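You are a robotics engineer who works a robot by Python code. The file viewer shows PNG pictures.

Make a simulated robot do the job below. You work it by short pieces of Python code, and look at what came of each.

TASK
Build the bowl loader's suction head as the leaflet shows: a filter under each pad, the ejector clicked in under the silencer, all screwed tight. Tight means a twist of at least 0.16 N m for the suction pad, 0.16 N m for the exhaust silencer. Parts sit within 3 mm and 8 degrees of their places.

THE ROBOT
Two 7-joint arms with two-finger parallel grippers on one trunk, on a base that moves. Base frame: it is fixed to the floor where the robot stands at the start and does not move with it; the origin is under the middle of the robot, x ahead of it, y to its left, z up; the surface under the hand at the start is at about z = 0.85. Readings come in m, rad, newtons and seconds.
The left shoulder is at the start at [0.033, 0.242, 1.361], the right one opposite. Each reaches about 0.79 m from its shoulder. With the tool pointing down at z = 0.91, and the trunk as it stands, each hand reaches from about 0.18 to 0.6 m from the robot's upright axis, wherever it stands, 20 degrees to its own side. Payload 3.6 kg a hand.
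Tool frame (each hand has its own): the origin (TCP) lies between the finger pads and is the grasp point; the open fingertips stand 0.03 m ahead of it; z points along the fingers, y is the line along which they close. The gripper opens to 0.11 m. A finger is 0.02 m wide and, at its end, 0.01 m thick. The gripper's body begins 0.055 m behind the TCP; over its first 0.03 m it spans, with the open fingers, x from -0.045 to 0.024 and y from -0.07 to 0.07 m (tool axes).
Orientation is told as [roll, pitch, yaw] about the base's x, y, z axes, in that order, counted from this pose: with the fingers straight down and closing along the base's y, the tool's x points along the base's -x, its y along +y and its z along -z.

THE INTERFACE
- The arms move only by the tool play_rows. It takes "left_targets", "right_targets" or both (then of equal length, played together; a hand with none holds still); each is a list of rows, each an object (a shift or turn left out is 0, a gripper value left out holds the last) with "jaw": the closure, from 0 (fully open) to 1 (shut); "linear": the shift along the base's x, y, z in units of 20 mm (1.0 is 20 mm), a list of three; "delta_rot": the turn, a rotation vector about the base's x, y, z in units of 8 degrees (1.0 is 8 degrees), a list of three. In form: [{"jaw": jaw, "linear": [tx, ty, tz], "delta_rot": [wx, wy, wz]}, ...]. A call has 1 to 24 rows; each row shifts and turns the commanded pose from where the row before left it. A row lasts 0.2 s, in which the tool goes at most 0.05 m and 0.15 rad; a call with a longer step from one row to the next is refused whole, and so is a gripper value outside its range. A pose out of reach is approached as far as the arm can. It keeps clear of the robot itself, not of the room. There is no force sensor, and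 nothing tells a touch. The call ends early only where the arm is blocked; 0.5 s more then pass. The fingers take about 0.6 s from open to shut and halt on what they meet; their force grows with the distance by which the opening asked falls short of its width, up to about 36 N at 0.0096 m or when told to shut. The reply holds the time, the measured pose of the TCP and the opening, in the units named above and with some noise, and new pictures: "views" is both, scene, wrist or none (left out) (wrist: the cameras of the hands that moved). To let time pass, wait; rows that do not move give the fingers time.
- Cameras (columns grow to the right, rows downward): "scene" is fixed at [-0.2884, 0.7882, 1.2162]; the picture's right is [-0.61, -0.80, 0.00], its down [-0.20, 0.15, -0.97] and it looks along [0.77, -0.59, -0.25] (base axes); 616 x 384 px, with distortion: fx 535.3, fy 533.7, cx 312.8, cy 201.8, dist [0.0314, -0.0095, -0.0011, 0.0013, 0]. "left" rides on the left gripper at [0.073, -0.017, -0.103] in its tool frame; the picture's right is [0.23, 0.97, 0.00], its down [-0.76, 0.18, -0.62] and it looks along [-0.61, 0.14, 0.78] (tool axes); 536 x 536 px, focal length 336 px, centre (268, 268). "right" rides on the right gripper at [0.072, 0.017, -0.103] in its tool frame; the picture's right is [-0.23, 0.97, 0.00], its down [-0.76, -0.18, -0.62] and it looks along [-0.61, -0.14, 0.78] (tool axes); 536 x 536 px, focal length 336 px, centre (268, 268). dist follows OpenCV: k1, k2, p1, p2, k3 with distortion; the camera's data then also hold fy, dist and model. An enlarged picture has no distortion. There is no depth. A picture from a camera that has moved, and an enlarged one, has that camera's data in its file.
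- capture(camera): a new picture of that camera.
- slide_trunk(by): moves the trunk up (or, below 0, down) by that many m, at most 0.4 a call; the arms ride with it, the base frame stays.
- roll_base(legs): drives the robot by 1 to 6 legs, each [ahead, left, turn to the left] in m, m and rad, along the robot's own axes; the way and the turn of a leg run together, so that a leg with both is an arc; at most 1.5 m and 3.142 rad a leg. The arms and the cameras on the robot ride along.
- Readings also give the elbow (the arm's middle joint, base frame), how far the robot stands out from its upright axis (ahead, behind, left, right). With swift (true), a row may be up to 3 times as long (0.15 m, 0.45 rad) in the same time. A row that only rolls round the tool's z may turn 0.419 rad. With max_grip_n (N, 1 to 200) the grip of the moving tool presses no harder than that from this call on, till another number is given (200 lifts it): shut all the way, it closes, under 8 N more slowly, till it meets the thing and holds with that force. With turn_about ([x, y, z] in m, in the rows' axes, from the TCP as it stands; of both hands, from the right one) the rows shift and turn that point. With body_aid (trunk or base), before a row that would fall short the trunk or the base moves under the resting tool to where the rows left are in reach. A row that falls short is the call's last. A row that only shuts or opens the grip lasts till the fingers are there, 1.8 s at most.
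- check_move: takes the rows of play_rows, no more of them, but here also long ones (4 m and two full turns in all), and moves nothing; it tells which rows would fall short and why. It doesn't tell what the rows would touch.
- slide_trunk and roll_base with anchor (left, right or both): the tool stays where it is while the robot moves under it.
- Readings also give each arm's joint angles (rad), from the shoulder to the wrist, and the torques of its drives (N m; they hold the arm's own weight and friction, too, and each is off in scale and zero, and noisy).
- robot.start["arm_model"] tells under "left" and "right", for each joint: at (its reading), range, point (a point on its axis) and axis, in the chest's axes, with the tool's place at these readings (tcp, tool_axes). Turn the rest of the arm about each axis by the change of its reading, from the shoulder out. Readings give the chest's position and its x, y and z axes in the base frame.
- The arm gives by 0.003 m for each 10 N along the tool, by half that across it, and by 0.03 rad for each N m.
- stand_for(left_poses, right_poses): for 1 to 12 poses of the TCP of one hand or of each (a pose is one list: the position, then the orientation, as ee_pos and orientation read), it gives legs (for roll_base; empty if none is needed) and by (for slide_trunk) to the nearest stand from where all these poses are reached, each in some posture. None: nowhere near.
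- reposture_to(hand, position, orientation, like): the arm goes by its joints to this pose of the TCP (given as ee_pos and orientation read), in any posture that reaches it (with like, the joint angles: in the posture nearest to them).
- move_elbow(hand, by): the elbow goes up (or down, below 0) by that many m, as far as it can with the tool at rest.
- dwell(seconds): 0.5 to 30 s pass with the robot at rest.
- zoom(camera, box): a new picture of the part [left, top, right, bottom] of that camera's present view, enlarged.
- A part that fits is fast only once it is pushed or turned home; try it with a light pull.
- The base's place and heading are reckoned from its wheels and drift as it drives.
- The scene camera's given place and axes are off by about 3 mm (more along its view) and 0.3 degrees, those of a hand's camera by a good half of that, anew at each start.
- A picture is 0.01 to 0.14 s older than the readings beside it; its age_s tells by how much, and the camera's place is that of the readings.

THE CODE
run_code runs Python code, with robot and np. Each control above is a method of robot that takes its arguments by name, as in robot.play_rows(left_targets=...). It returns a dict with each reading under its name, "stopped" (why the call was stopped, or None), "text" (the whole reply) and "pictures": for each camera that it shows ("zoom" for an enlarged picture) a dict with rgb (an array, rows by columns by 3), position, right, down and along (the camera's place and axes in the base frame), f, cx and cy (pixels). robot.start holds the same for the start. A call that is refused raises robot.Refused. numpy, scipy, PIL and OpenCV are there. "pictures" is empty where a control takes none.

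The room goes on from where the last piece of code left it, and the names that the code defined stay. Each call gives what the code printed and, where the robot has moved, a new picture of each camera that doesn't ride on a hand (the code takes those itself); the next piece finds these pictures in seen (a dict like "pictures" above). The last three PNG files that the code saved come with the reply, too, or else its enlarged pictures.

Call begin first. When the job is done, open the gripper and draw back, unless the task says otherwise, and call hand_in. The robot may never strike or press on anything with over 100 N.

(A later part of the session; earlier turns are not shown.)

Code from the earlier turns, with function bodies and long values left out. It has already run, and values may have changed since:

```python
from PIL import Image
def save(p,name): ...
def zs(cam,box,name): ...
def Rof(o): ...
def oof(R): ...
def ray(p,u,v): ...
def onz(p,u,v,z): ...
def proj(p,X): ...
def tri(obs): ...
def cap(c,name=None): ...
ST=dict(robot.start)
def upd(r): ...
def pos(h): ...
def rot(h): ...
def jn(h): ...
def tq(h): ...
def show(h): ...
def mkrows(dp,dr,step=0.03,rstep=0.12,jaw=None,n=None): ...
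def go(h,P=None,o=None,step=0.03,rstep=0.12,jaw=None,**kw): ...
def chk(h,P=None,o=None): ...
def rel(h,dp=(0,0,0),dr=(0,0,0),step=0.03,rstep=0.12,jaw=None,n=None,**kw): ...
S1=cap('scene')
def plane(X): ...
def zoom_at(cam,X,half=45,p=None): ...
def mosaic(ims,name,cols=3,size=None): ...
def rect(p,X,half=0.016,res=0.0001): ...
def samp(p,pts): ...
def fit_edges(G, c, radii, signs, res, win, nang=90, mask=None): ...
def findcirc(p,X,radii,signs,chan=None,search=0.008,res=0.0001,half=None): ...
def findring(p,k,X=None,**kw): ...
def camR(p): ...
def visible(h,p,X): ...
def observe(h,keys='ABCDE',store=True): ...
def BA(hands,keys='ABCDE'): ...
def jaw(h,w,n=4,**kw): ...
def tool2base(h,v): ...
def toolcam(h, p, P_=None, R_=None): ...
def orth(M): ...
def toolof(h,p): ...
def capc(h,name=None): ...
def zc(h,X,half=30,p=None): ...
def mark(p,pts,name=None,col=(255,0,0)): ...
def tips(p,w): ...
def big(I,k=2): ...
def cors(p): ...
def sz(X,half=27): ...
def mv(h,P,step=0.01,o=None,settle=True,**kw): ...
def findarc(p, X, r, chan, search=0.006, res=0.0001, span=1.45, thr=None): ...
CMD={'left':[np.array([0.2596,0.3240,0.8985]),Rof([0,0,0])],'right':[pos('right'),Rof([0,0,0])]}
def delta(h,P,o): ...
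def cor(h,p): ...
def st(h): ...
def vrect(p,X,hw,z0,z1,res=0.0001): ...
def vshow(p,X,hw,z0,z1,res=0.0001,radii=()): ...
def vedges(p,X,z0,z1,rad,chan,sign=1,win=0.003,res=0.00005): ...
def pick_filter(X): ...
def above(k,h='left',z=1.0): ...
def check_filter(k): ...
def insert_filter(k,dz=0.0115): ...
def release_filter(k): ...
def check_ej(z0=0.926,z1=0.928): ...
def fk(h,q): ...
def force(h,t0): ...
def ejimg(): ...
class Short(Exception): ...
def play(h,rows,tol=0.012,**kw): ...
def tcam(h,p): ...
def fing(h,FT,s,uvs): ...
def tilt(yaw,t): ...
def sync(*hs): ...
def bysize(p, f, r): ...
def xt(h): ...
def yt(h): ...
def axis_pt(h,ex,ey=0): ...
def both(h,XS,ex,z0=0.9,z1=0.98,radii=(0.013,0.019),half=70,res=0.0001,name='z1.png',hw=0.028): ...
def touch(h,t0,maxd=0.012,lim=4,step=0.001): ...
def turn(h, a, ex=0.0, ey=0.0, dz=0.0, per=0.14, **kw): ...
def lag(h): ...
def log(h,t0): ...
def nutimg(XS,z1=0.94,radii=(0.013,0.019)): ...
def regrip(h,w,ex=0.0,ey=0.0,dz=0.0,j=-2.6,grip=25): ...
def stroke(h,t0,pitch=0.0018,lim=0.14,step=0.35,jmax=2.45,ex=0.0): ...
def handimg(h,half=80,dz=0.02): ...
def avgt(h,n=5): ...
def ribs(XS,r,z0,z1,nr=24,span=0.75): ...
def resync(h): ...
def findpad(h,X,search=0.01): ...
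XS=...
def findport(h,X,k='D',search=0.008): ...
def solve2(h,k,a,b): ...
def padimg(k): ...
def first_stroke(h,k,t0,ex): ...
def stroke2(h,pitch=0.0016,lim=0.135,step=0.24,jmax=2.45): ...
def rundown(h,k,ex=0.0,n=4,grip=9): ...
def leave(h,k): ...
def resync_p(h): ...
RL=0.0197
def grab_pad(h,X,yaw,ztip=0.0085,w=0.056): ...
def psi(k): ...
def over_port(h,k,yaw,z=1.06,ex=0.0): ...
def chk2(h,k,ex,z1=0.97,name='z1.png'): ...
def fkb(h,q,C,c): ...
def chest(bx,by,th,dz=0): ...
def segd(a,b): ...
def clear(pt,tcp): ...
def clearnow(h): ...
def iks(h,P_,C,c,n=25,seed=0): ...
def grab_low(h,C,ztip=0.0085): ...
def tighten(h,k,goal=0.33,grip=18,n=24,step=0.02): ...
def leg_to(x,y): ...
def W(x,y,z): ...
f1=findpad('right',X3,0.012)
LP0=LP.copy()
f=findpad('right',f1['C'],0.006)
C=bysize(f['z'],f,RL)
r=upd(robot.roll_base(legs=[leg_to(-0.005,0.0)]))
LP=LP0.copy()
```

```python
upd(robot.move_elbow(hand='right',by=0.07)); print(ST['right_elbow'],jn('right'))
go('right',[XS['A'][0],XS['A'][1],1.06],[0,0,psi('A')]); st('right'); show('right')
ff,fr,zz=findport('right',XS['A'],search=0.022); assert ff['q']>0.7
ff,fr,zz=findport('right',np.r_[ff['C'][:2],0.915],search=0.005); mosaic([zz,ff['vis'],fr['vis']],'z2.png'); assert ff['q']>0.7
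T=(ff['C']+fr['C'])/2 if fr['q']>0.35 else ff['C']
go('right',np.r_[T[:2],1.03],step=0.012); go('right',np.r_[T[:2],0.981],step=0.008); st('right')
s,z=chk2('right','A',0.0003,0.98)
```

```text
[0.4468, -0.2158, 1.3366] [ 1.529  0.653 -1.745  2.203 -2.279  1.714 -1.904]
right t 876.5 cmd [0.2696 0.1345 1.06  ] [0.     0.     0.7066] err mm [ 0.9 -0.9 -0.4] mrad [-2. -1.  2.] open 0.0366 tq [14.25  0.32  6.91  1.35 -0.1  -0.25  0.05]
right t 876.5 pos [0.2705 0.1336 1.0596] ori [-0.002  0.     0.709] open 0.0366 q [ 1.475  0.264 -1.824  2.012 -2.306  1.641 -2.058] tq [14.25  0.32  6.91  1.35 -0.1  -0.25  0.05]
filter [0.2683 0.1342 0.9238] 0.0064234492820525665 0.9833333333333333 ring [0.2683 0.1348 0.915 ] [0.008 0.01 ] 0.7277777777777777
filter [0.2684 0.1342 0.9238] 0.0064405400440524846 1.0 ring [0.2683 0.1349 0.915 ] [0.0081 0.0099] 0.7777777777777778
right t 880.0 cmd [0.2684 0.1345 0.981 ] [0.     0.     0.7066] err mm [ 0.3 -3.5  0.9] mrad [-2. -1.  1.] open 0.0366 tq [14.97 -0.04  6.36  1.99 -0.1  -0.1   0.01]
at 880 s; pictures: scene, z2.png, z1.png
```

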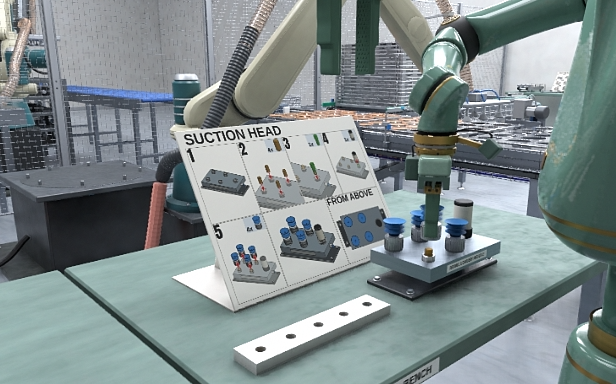

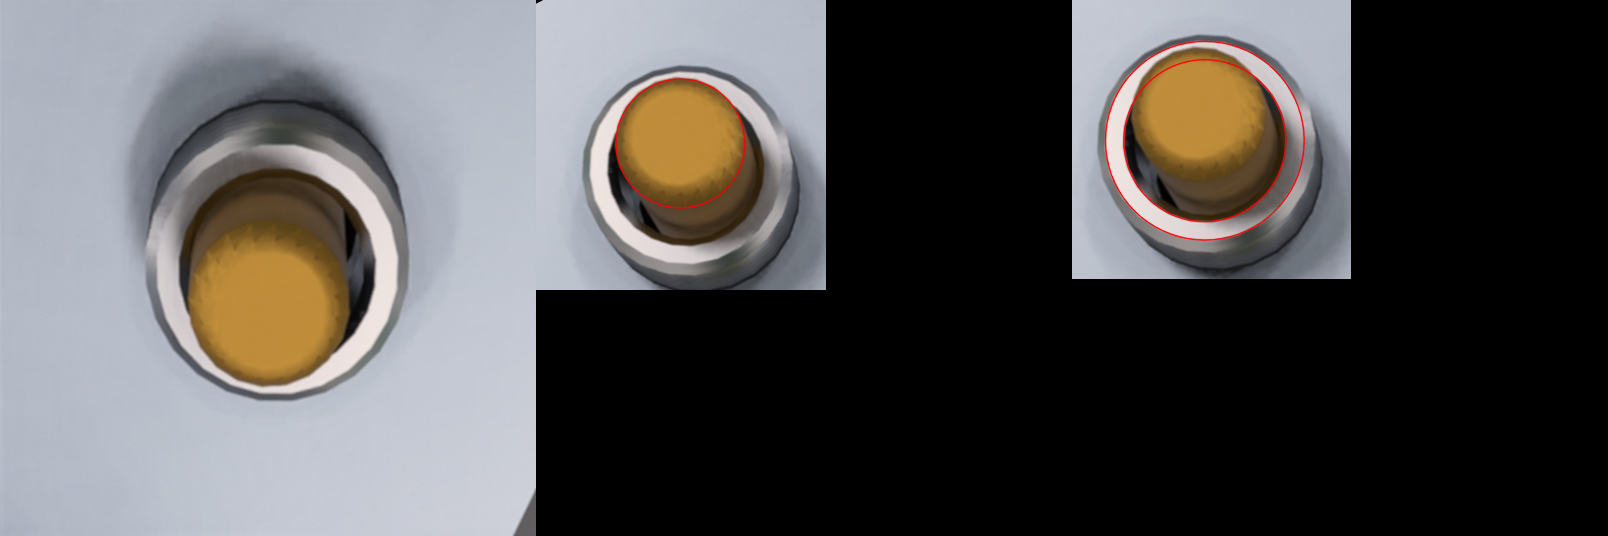

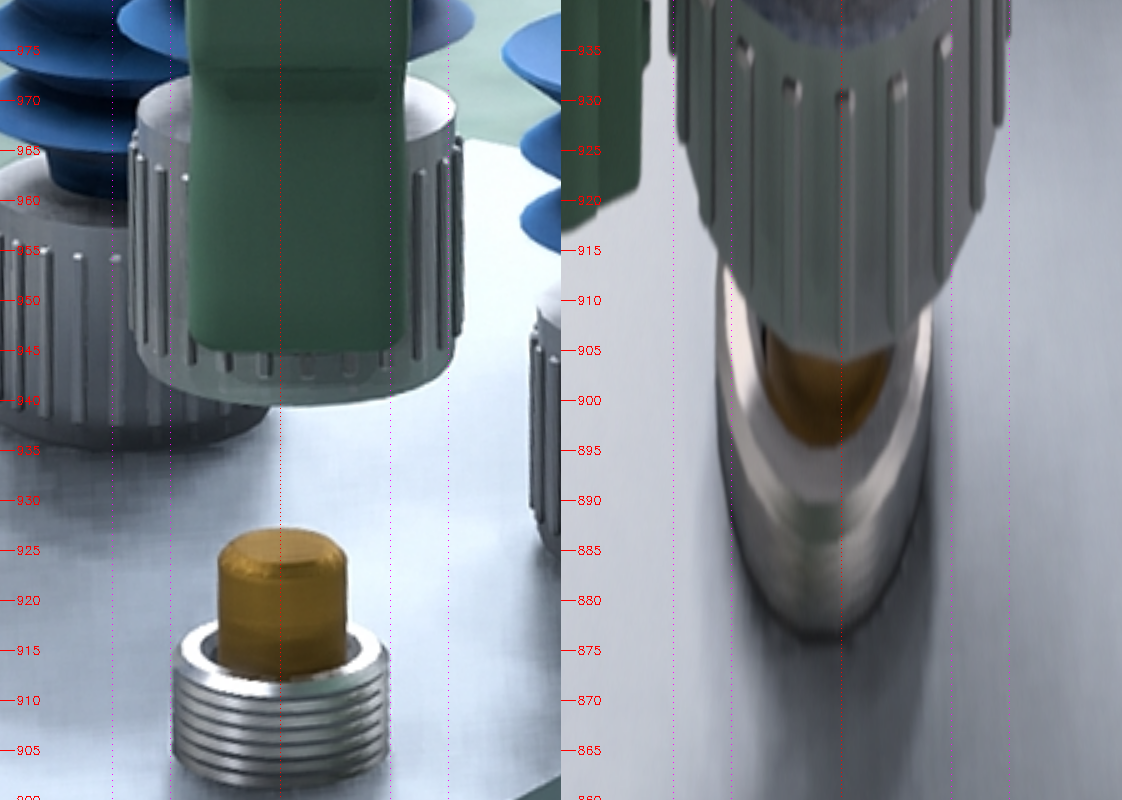

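```python
rel('right',solve2('right','A',-1.25,-1.4)); rel('right',[0,0,-0.012],step=0.003); t0=tq('right'); st('right')
s,z=chk2('right','A',0.0)
```

```text
shift mm [0.2095 1.6799]
right t 881.7 cmd [0.2686 0.1362 0.969 ] [0.     0.     0.7066] err mm [ 0.9 -3.4 -0.1] mrad [-2. -3. -1.] open 0.0366 tq [13.75 -1.19  6.69  2.2  -0.05 -0.26 -0.01]
at 882 s; pictures: scene, z1.png
```

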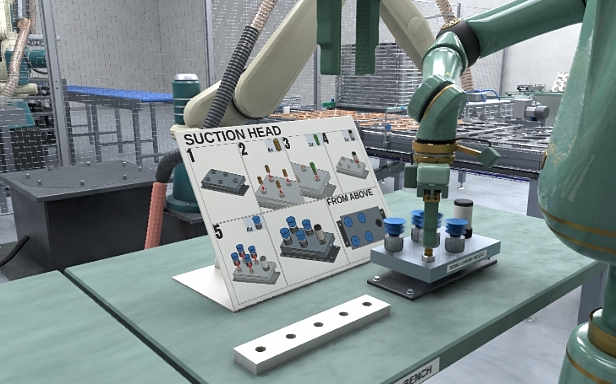

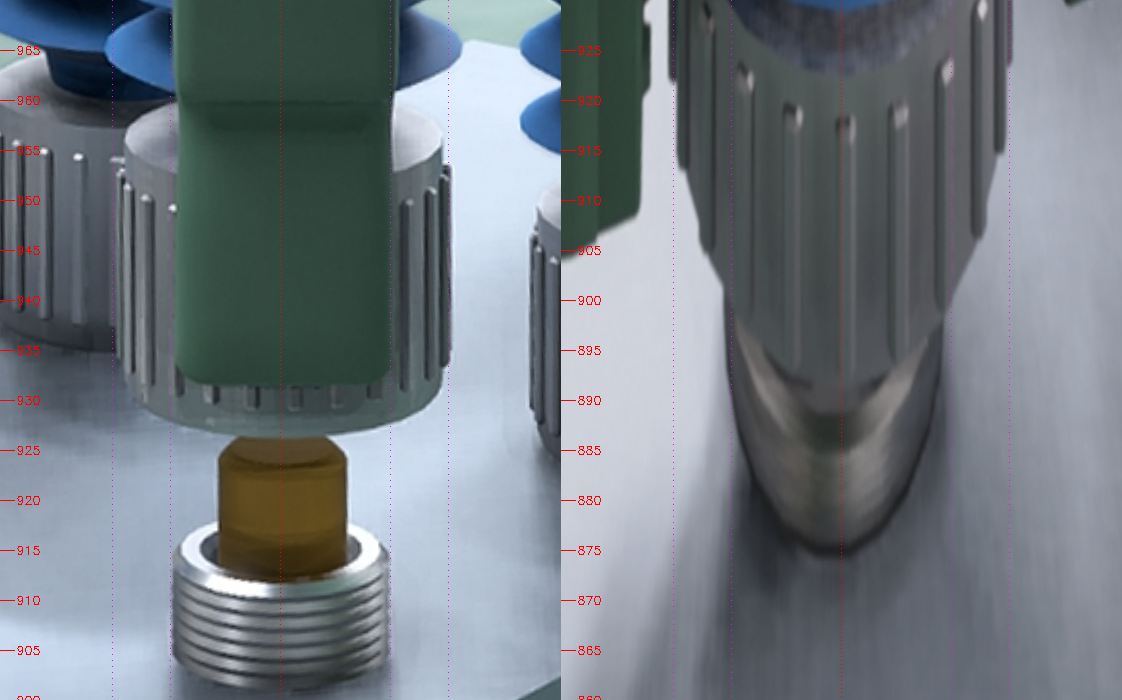

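```python
rel('right',solve2('right','A',-0.25,-0.65)); rel('right',[0,0,-0.013],step=0.002); log('right',t0); t0=tq('right')
s,z=chk2('right','A',0.0,0.96,'z2.png')
touch('right',t0,lim=3.5,maxd=0.013); s,z=chk2('right','A',0.0,0.96)
```

```text
shift mm [-0.205   0.6253]
z 0.9560 meas 0.9558 j7 -2.05 t7 0.04 lag -0.001 open 0.0366 F [ 0.7 -0.8 -1.2]
0.955 0.9556 [-0.9  0.3 -0. ]
0.954 0.9548 [-0.2  0.4  1.5]
0.953 0.9543 [0.1 0.  0.9]
0.952 0.9506 [-0.3  0.3  0.7]
0.951 0.9501 [-0.3  0.3  0.3]
0.95 0.9497 [-0.3 -0.1  1.2]
0.949 0.9493 [-0.5  0.9 -0.3]
0.948 0.9478 [0.7 1.9 1.1]
0.947 0.9478 [-1.3  3.  -1.6]
0.946 0.9478 [-3.1  2.  -4.3]
at 888 s; pictures: scene, z2.png, z1.png
```

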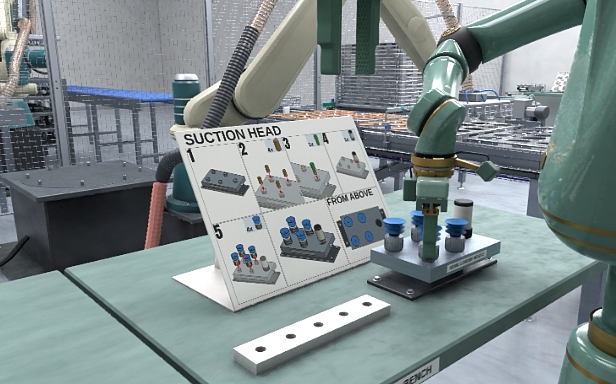

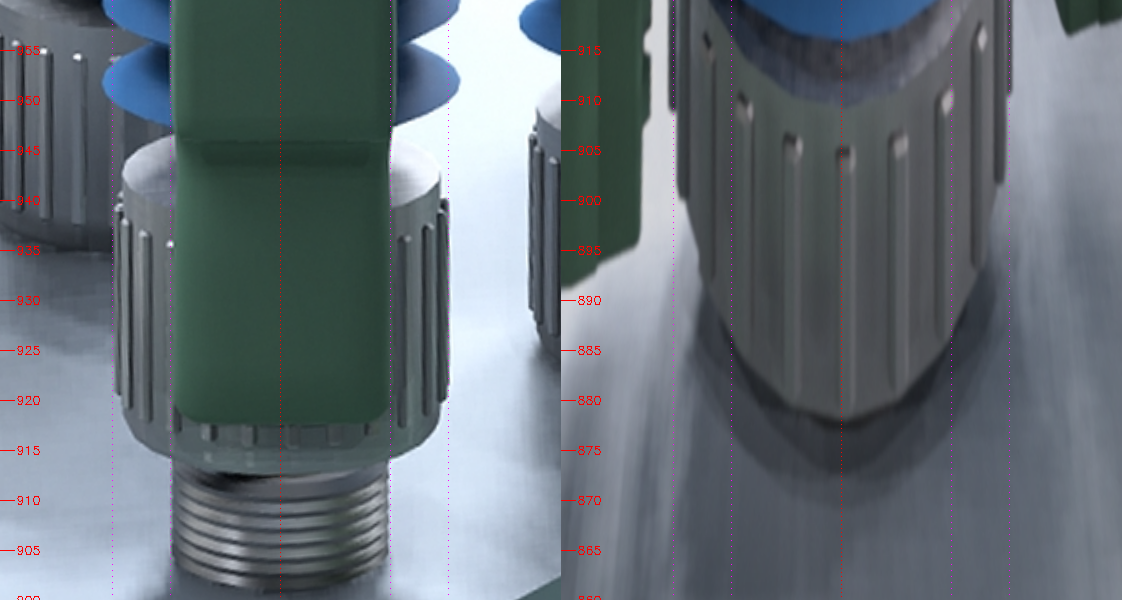

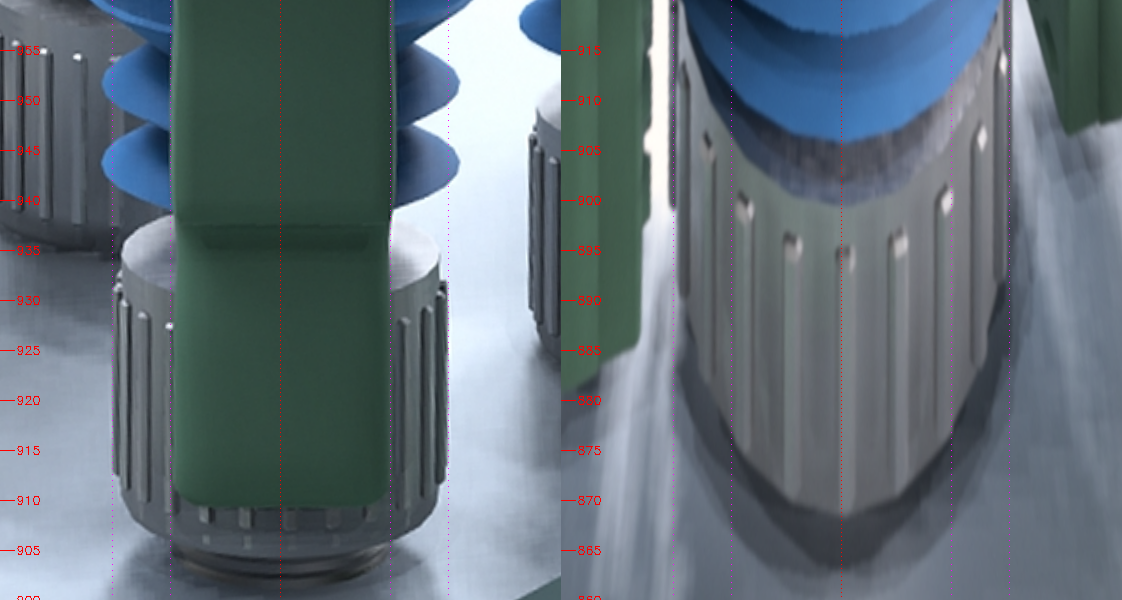

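```python
rel('right',[0.0003,-0.0003,0])
print(first_stroke('right','A',t0,-0.0002))
```

```text
z 0.9459 meas 0.9477 j7 -1.71 t7 0.04 lag 0.000 open 0.0366 F [-0.7  1.8 -3. ]
z 0.9458 meas 0.9476 j7 -1.33 t7 0.02 lag 0.002 open 0.0366 F [-0.8  1.6 -0.3]
z 0.9457 meas 0.9475 j7 -0.92 t7 0.03 lag -0.001 open 0.0366 F [-0.3  1.4 -2. ]
z 0.9456 meas 0.9474 j7 -0.49 t7 0.08 lag 0.001 open 0.0366 F [-0.3  2.2 -4.1]
z 0.9455 meas 0.9473 j7 -0.08 t7 0.00 lag 0.002 open 0.0366 F [ 1.  -0.9  0.3]
z 0.9454 meas 0.9468 j7 0.36 t7 0.03 lag -0.004 open 0.0366 F [ 0.5 -2.2  1.4]
z 0.9453 meas 0.9467 j7 0.76 t7 -0.02 lag -0.002 open 0.0366 F [ 1.3 -1.5  0.2]
z 0.9451 meas 0.9466 j7 1.19 t7 0.00 lag -0.003 open 0.0366 F [-1.5 -1.5 -0.4]
z 0.9450 meas 0.9465 j7 1.58 t7 -0.02 lag -0.004 open 0.0366 F [-0.4  0.5  0.7]
z 0.9449 meas 0.9464 j7 2.01 t7 -0.02 lag -0.005 open 0.0366 F [-0.2  0.6 -2.8]
z 0.9448 meas 0.9463 j7 2.39 t7 0.01 lag -0.004 open 0.0366 F [-2.  -0.7 -0.5]
z 0.9478 meas 0.9463 j7 2.39 t7 -0.07 lag -0.004 open 0.0366 F [-0.6 -1.7 10.1]
z 0.9448 meas 0.9463 j7 2.39 t7 -0.10 lag -0.004 open 0.0366 F [-2.5  0.2 -0.9]
False
at 903 s; pictures: scene, z1.png
```

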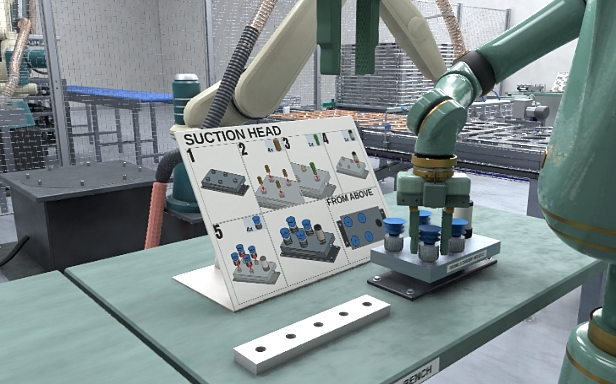

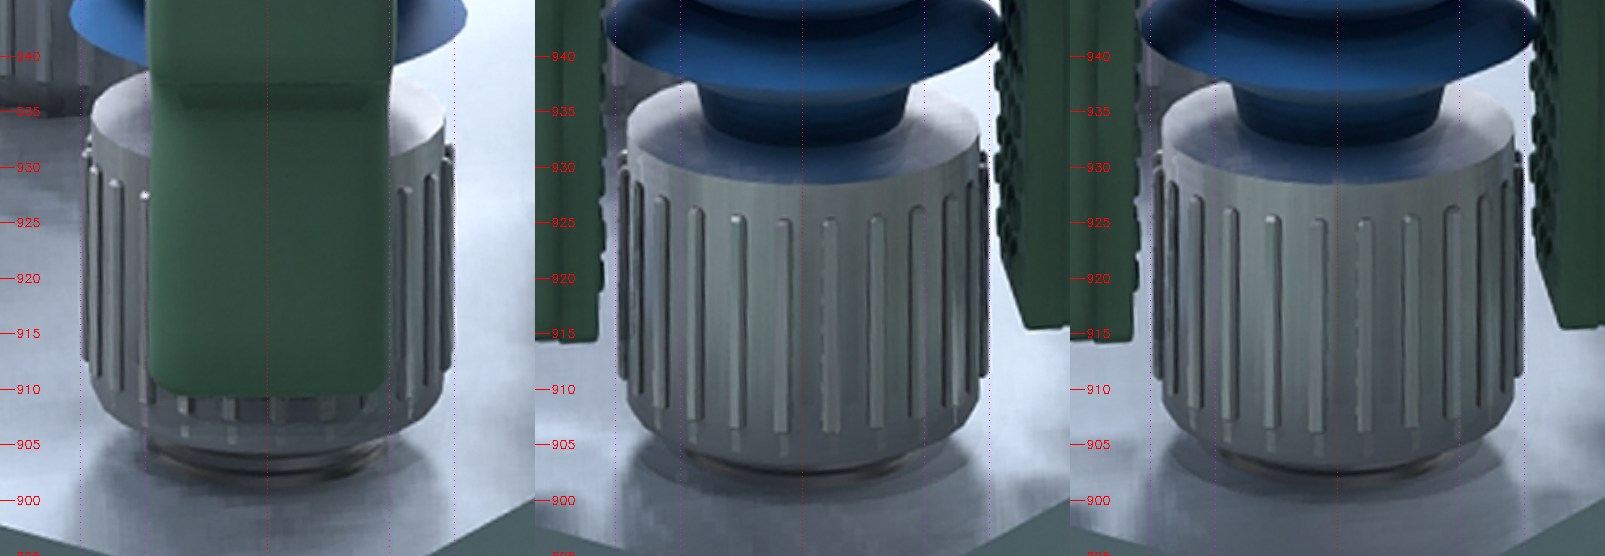

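```python
print(rundown('right','A')); st('right')
```

```text
z 0.9448 meas 0.9466 j7 -2.58 t7 -0.02 lag 0.000 open 0.0379 F [0. 0. 0.]
 t7 [ 0.08 -0.04  0.05  0.03  0.    0.04  0.04  0.05  0.02  0.09  0.09 -0.01  0.05  0.05  0.02  0.04  0.03  0.    0.01  0.02  0.01 -0.02  0.    0.05]
z 0.9434 meas 0.9453 j7 2.60 t7 0.05 lag -0.007 open 0.0379 F [-5.1 -0.4  6.9]
z 0.9434 meas 0.9445 j7 -2.56 t7 -0.03 lag -0.003 open 0.0379 F [0. 0. 0.]
 t7 [ 0.05  0.   -0.01 -0.04  0.08 -0.04  0.05  0.01  0.06  0.02 -0.03 -0.01  0.    0.02 -0.01 -0.01  0.03  0.03  0.06  0.09  0.01  0.06  0.01  0.02]
z 0.9419 meas 0.9450 j7 2.61 t7 0.02 lag -0.012 open 0.0379 F [-3.   4.3  7.2]
z 0.9419 meas 0.9463 j7 -2.58 t7 0.09 lag -0.008 open 0.0380 F [0. 0. 0.]
 t7 [ 0.03  0.04  0.05  0.04  0.01  0.01  0.03  0.03 -0.05  0.14]
z 0.9413 meas 0.9465 j7 -0.47 t7 0.14 lag -0.011 open 0.0380 F [-7.6 -1.6  7. ]
True
right t 966.2 cmd [0.269  0.1365 0.9413] [ 0.      0.     -0.7904] err mm [-0.4 -2.6  5.2] mrad [ -1.  -4. -11.] open 0.038 tq [14.32 -0.94  6.41  3.81  0.49  0.28  0.14]
at 966 s; pictures: scene, z1.png
```

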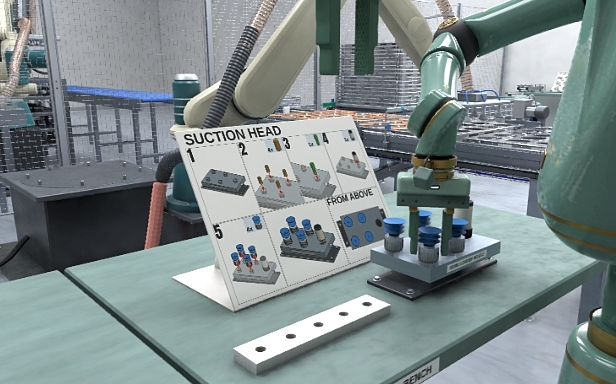

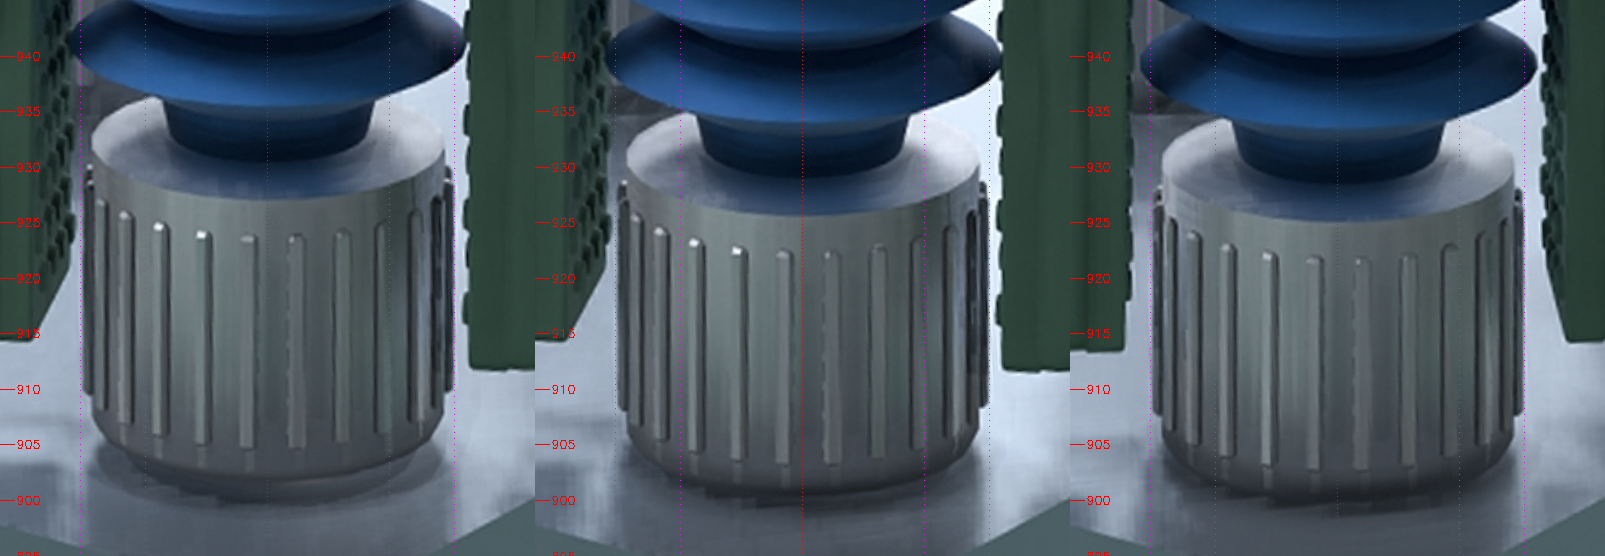

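```python
tighten('right','A',grip=20,n=28)
```

```text
0 t7 0.057 sd 0.037 turned 0.016 total 0.016 lag -0.005 0.0372
1 t7 0.170 sd 0.022 turned 0.022 total 0.039 lag -0.008 0.0372
2 t7 0.150 sd 0.024 turned 0.019 total 0.058 lag -0.009 0.0372
3 t7 0.200 sd 0.043 turned 0.019 total 0.076 lag -0.005 0.0372
4 t7 0.163 sd 0.021 turned 0.019 total 0.096 lag -0.006 0.0372
5 t7 0.213 sd 0.021 turned 0.020 total 0.115 lag -0.008 0.0372
6 t7 0.183 sd 0.029 turned 0.019 total 0.135 lag -0.005 0.0372
7 t7 0.203 sd 0.012 turned 0.020 total 0.155 lag -0.007 0.0372
8 t7 0.203 sd 0.041 turned 0.018 total 0.173 lag -0.006 0.0372
9 t7 0.263 sd 0.040 turned 0.017 total 0.190 lag -0.001 0.0372
10 t7 0.250 sd 0.064 turned 0.020 total 0.210 lag -0.001 0.0372
11 t7 0.257 sd 0.026 turned 0.021 total 0.231 lag -0.006 0.0372
12 t7 0.263 sd 0.019 turned 0.015 total 0.246 lag -0.003 0.0372
13 t7 0.233 sd 0.039 turned 0.022 total 0.268 lag -0.005 0.0372
14 t7 0.267 sd 0.019 turned 0.017 total 0.285 lag -0.004 0.0372
15 t7 0.260 sd 0.022 turned 0.023 total 0.309 lag -0.006 0.0372
16 t7 0.293 sd 0.009 turned 0.017 total 0.326 lag -0.001 0.0372
17 t7 0.457 sd 0.021 turned 0.015 total 0.340 lag 0.002 0.0372
at 1002 s; pictures: scene, z1.png
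```

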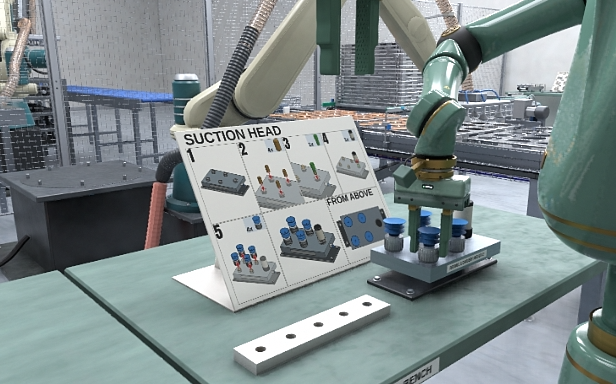

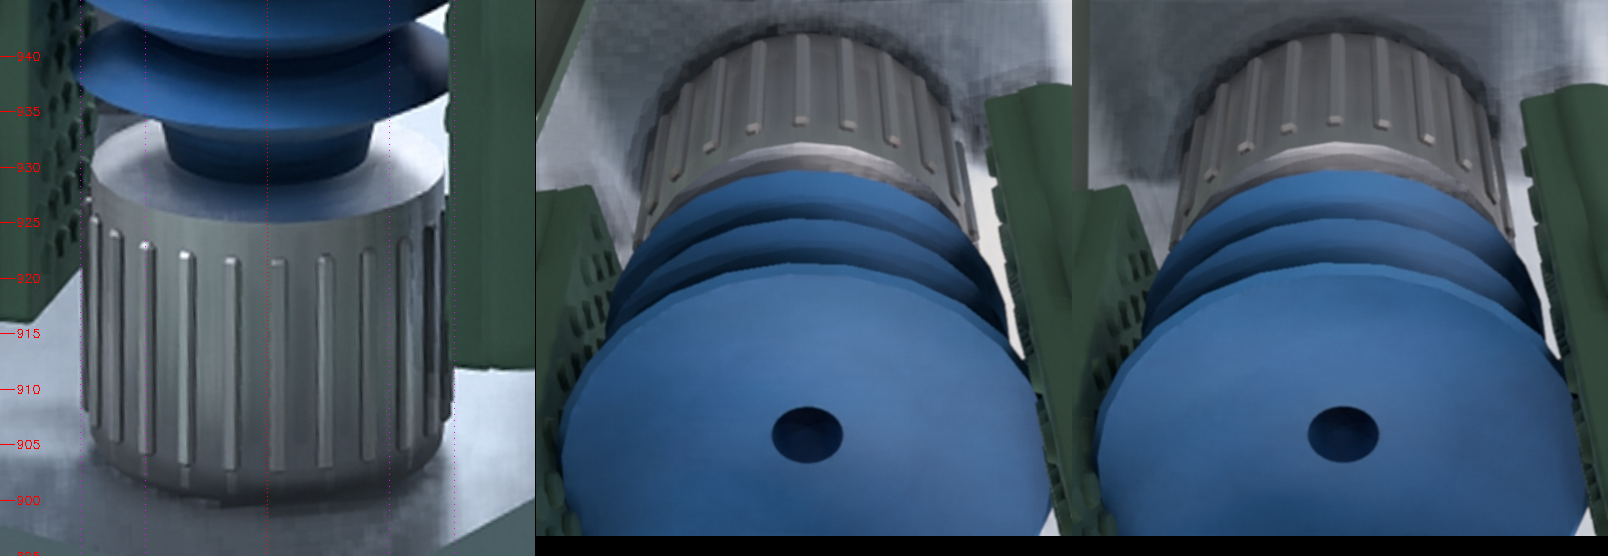

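```python
leave('right','A'); CMD['right']=[pos('right'),rot('right')]
go('right',[0.33,0.05,1.10],[0,0,0.0]); jaw('right',0.11); p=capc('right')
top=rect(zc('right',[0.31,0.06,0.94],140,p),np.array([0.31,0.06,0.957]),0.12,0.0004)
go('right',[0.38,-0.15,1.2],[0,0,-0.3]); st('right')
print('ribs B',ribs(XS['B'],0.0165,0.909,0.924),'C',ribs(XS['C'],0.0165,0.909,0.924),'A',ribs(XS['A'],0.0165,0.909,0.924))
Image.fromarray(big(sz([0.31,0.06,0.93],50)['rgb'])).save('z1.png')
mosaic([p,top],'z2.png')
Sf=cap('scene'); dd=np.abs(Sf['rgb'].astype(int)-S1['rgb'].astype(int)).max(2)
Image.fromarray(big(np.clip(dd*3,0,255).astype(np.uint8))).save('z3.png')
```

```text
ribs -0.042515289706741156 -0.044253847040104766
right t 1005.6 cmd [0.269  0.1365 1.0663] [ 0.      0.     -1.1504] err mm [-0.1 -3.   4.4] mrad [ -4.   0. -16.] open 0.0553 tq [14.41 -0.54  6.33  0.77  0.01 -0.11 -0.06]
right t 1011.6 cmd [ 0.38 -0.15  1.2 ] [ 0.   0.  -0.3] err mm [-3.4  4.6 -0.1] mrad [7. 6. 1.] open 0.1097 tq [ 6.78 -5.11  5.38 -0.67 -0.16 -0.08  0.02]
ribs B -0.006574312068672206 C -0.026330138876807296 A -0.045940213288358865
at 1012 s; pictures: scene, z1.png, z2.png, z3.png
```

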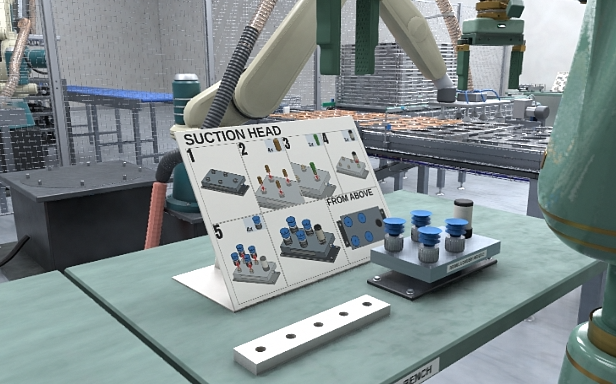

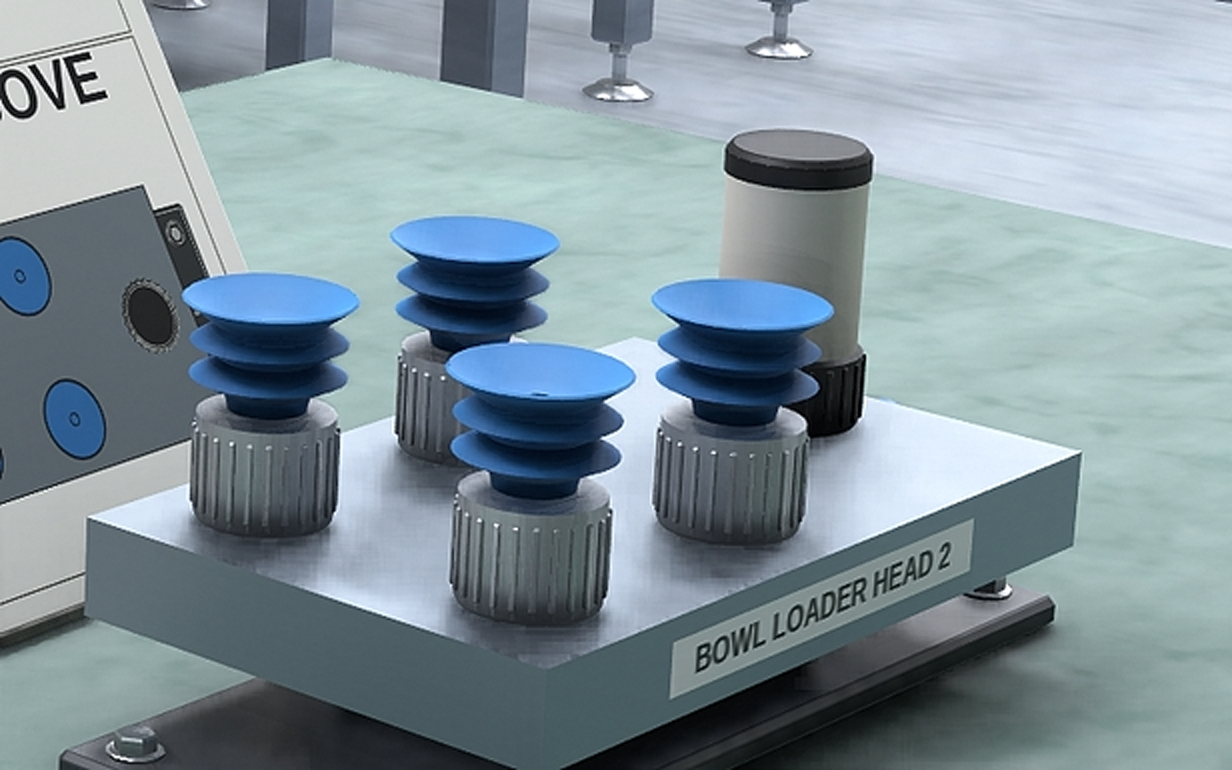

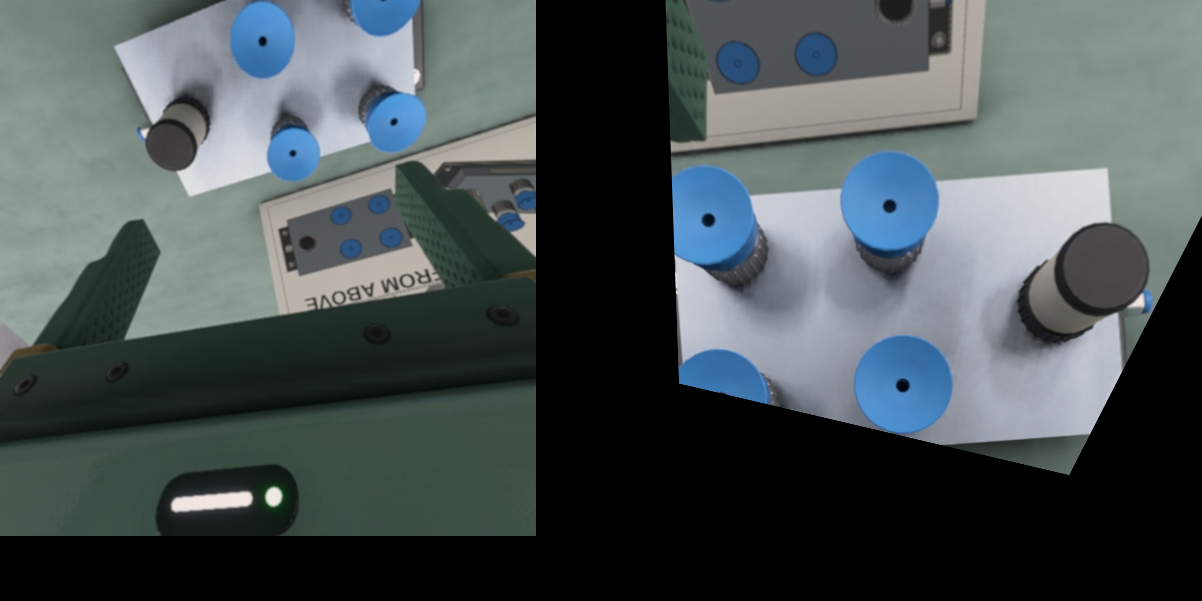

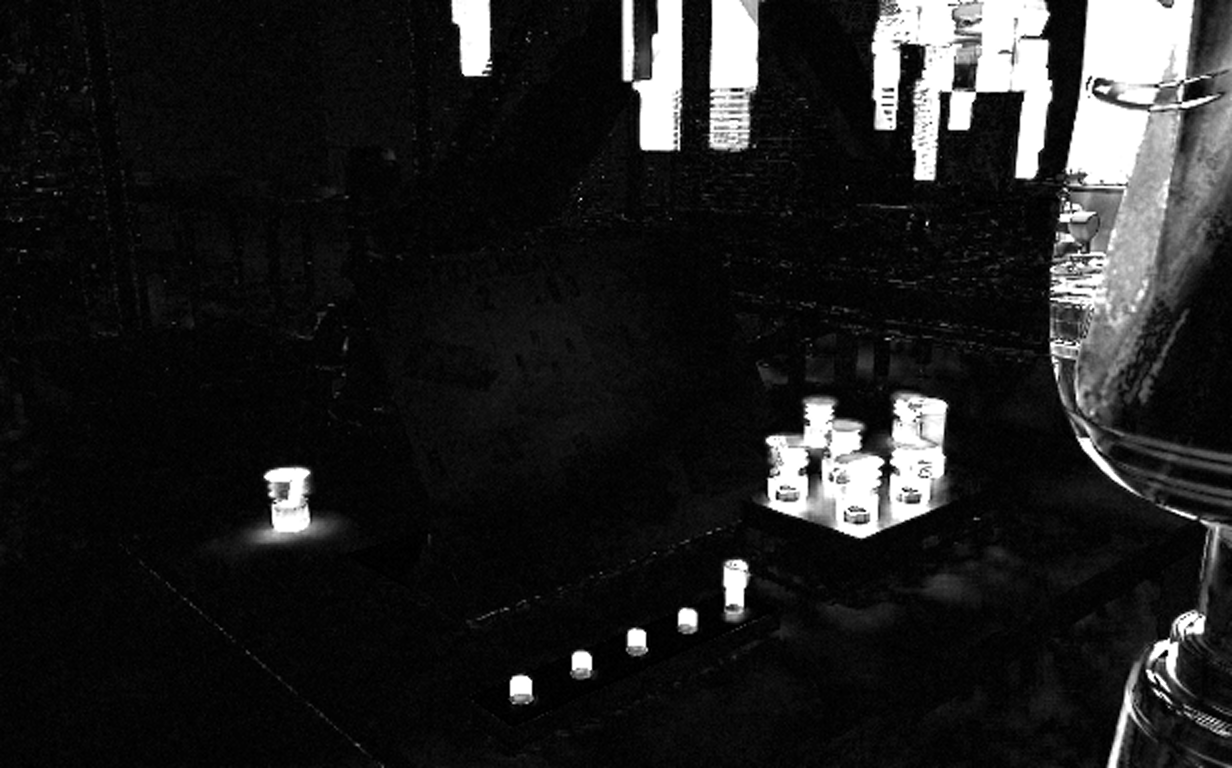

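```python
sync('left'); jaw('left',0.11); upd(robot.dwell(seconds=3))
print(pos('left'),ST['left_opening'],pos('right'),ST['right_opening'])
print('ribs B',ribs(XS['B'],0.0165,0.909,0.924),'C',ribs(XS['C'],0.0165,0.909,0.924),'A',ribs(XS['A'],0.0165,0.909,0.924))
save(sz([0.31,0.06,0.93],55),'z1.png')
```

```text
[0.1449 0.4201 1.2396] 0.1096 [ 0.3754 -0.1449  1.1997] 0.1097
ribs B -0.006394467203656396 C -0.026166746766997605 A -0.04569361406070263
at 1016 s; pictures: scene, z1.png
```

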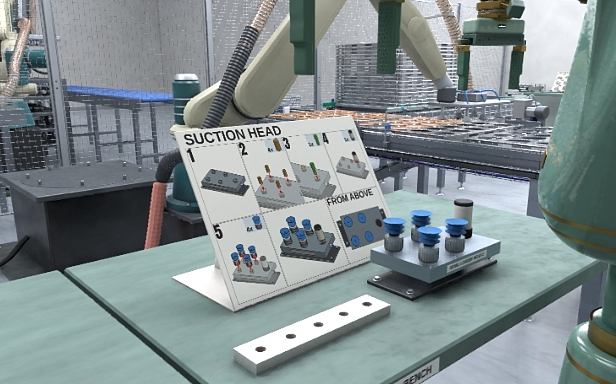

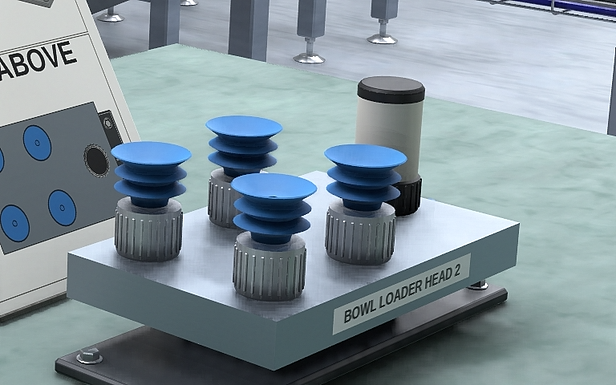

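Request:
hand_in()

```text
Handed in.
```

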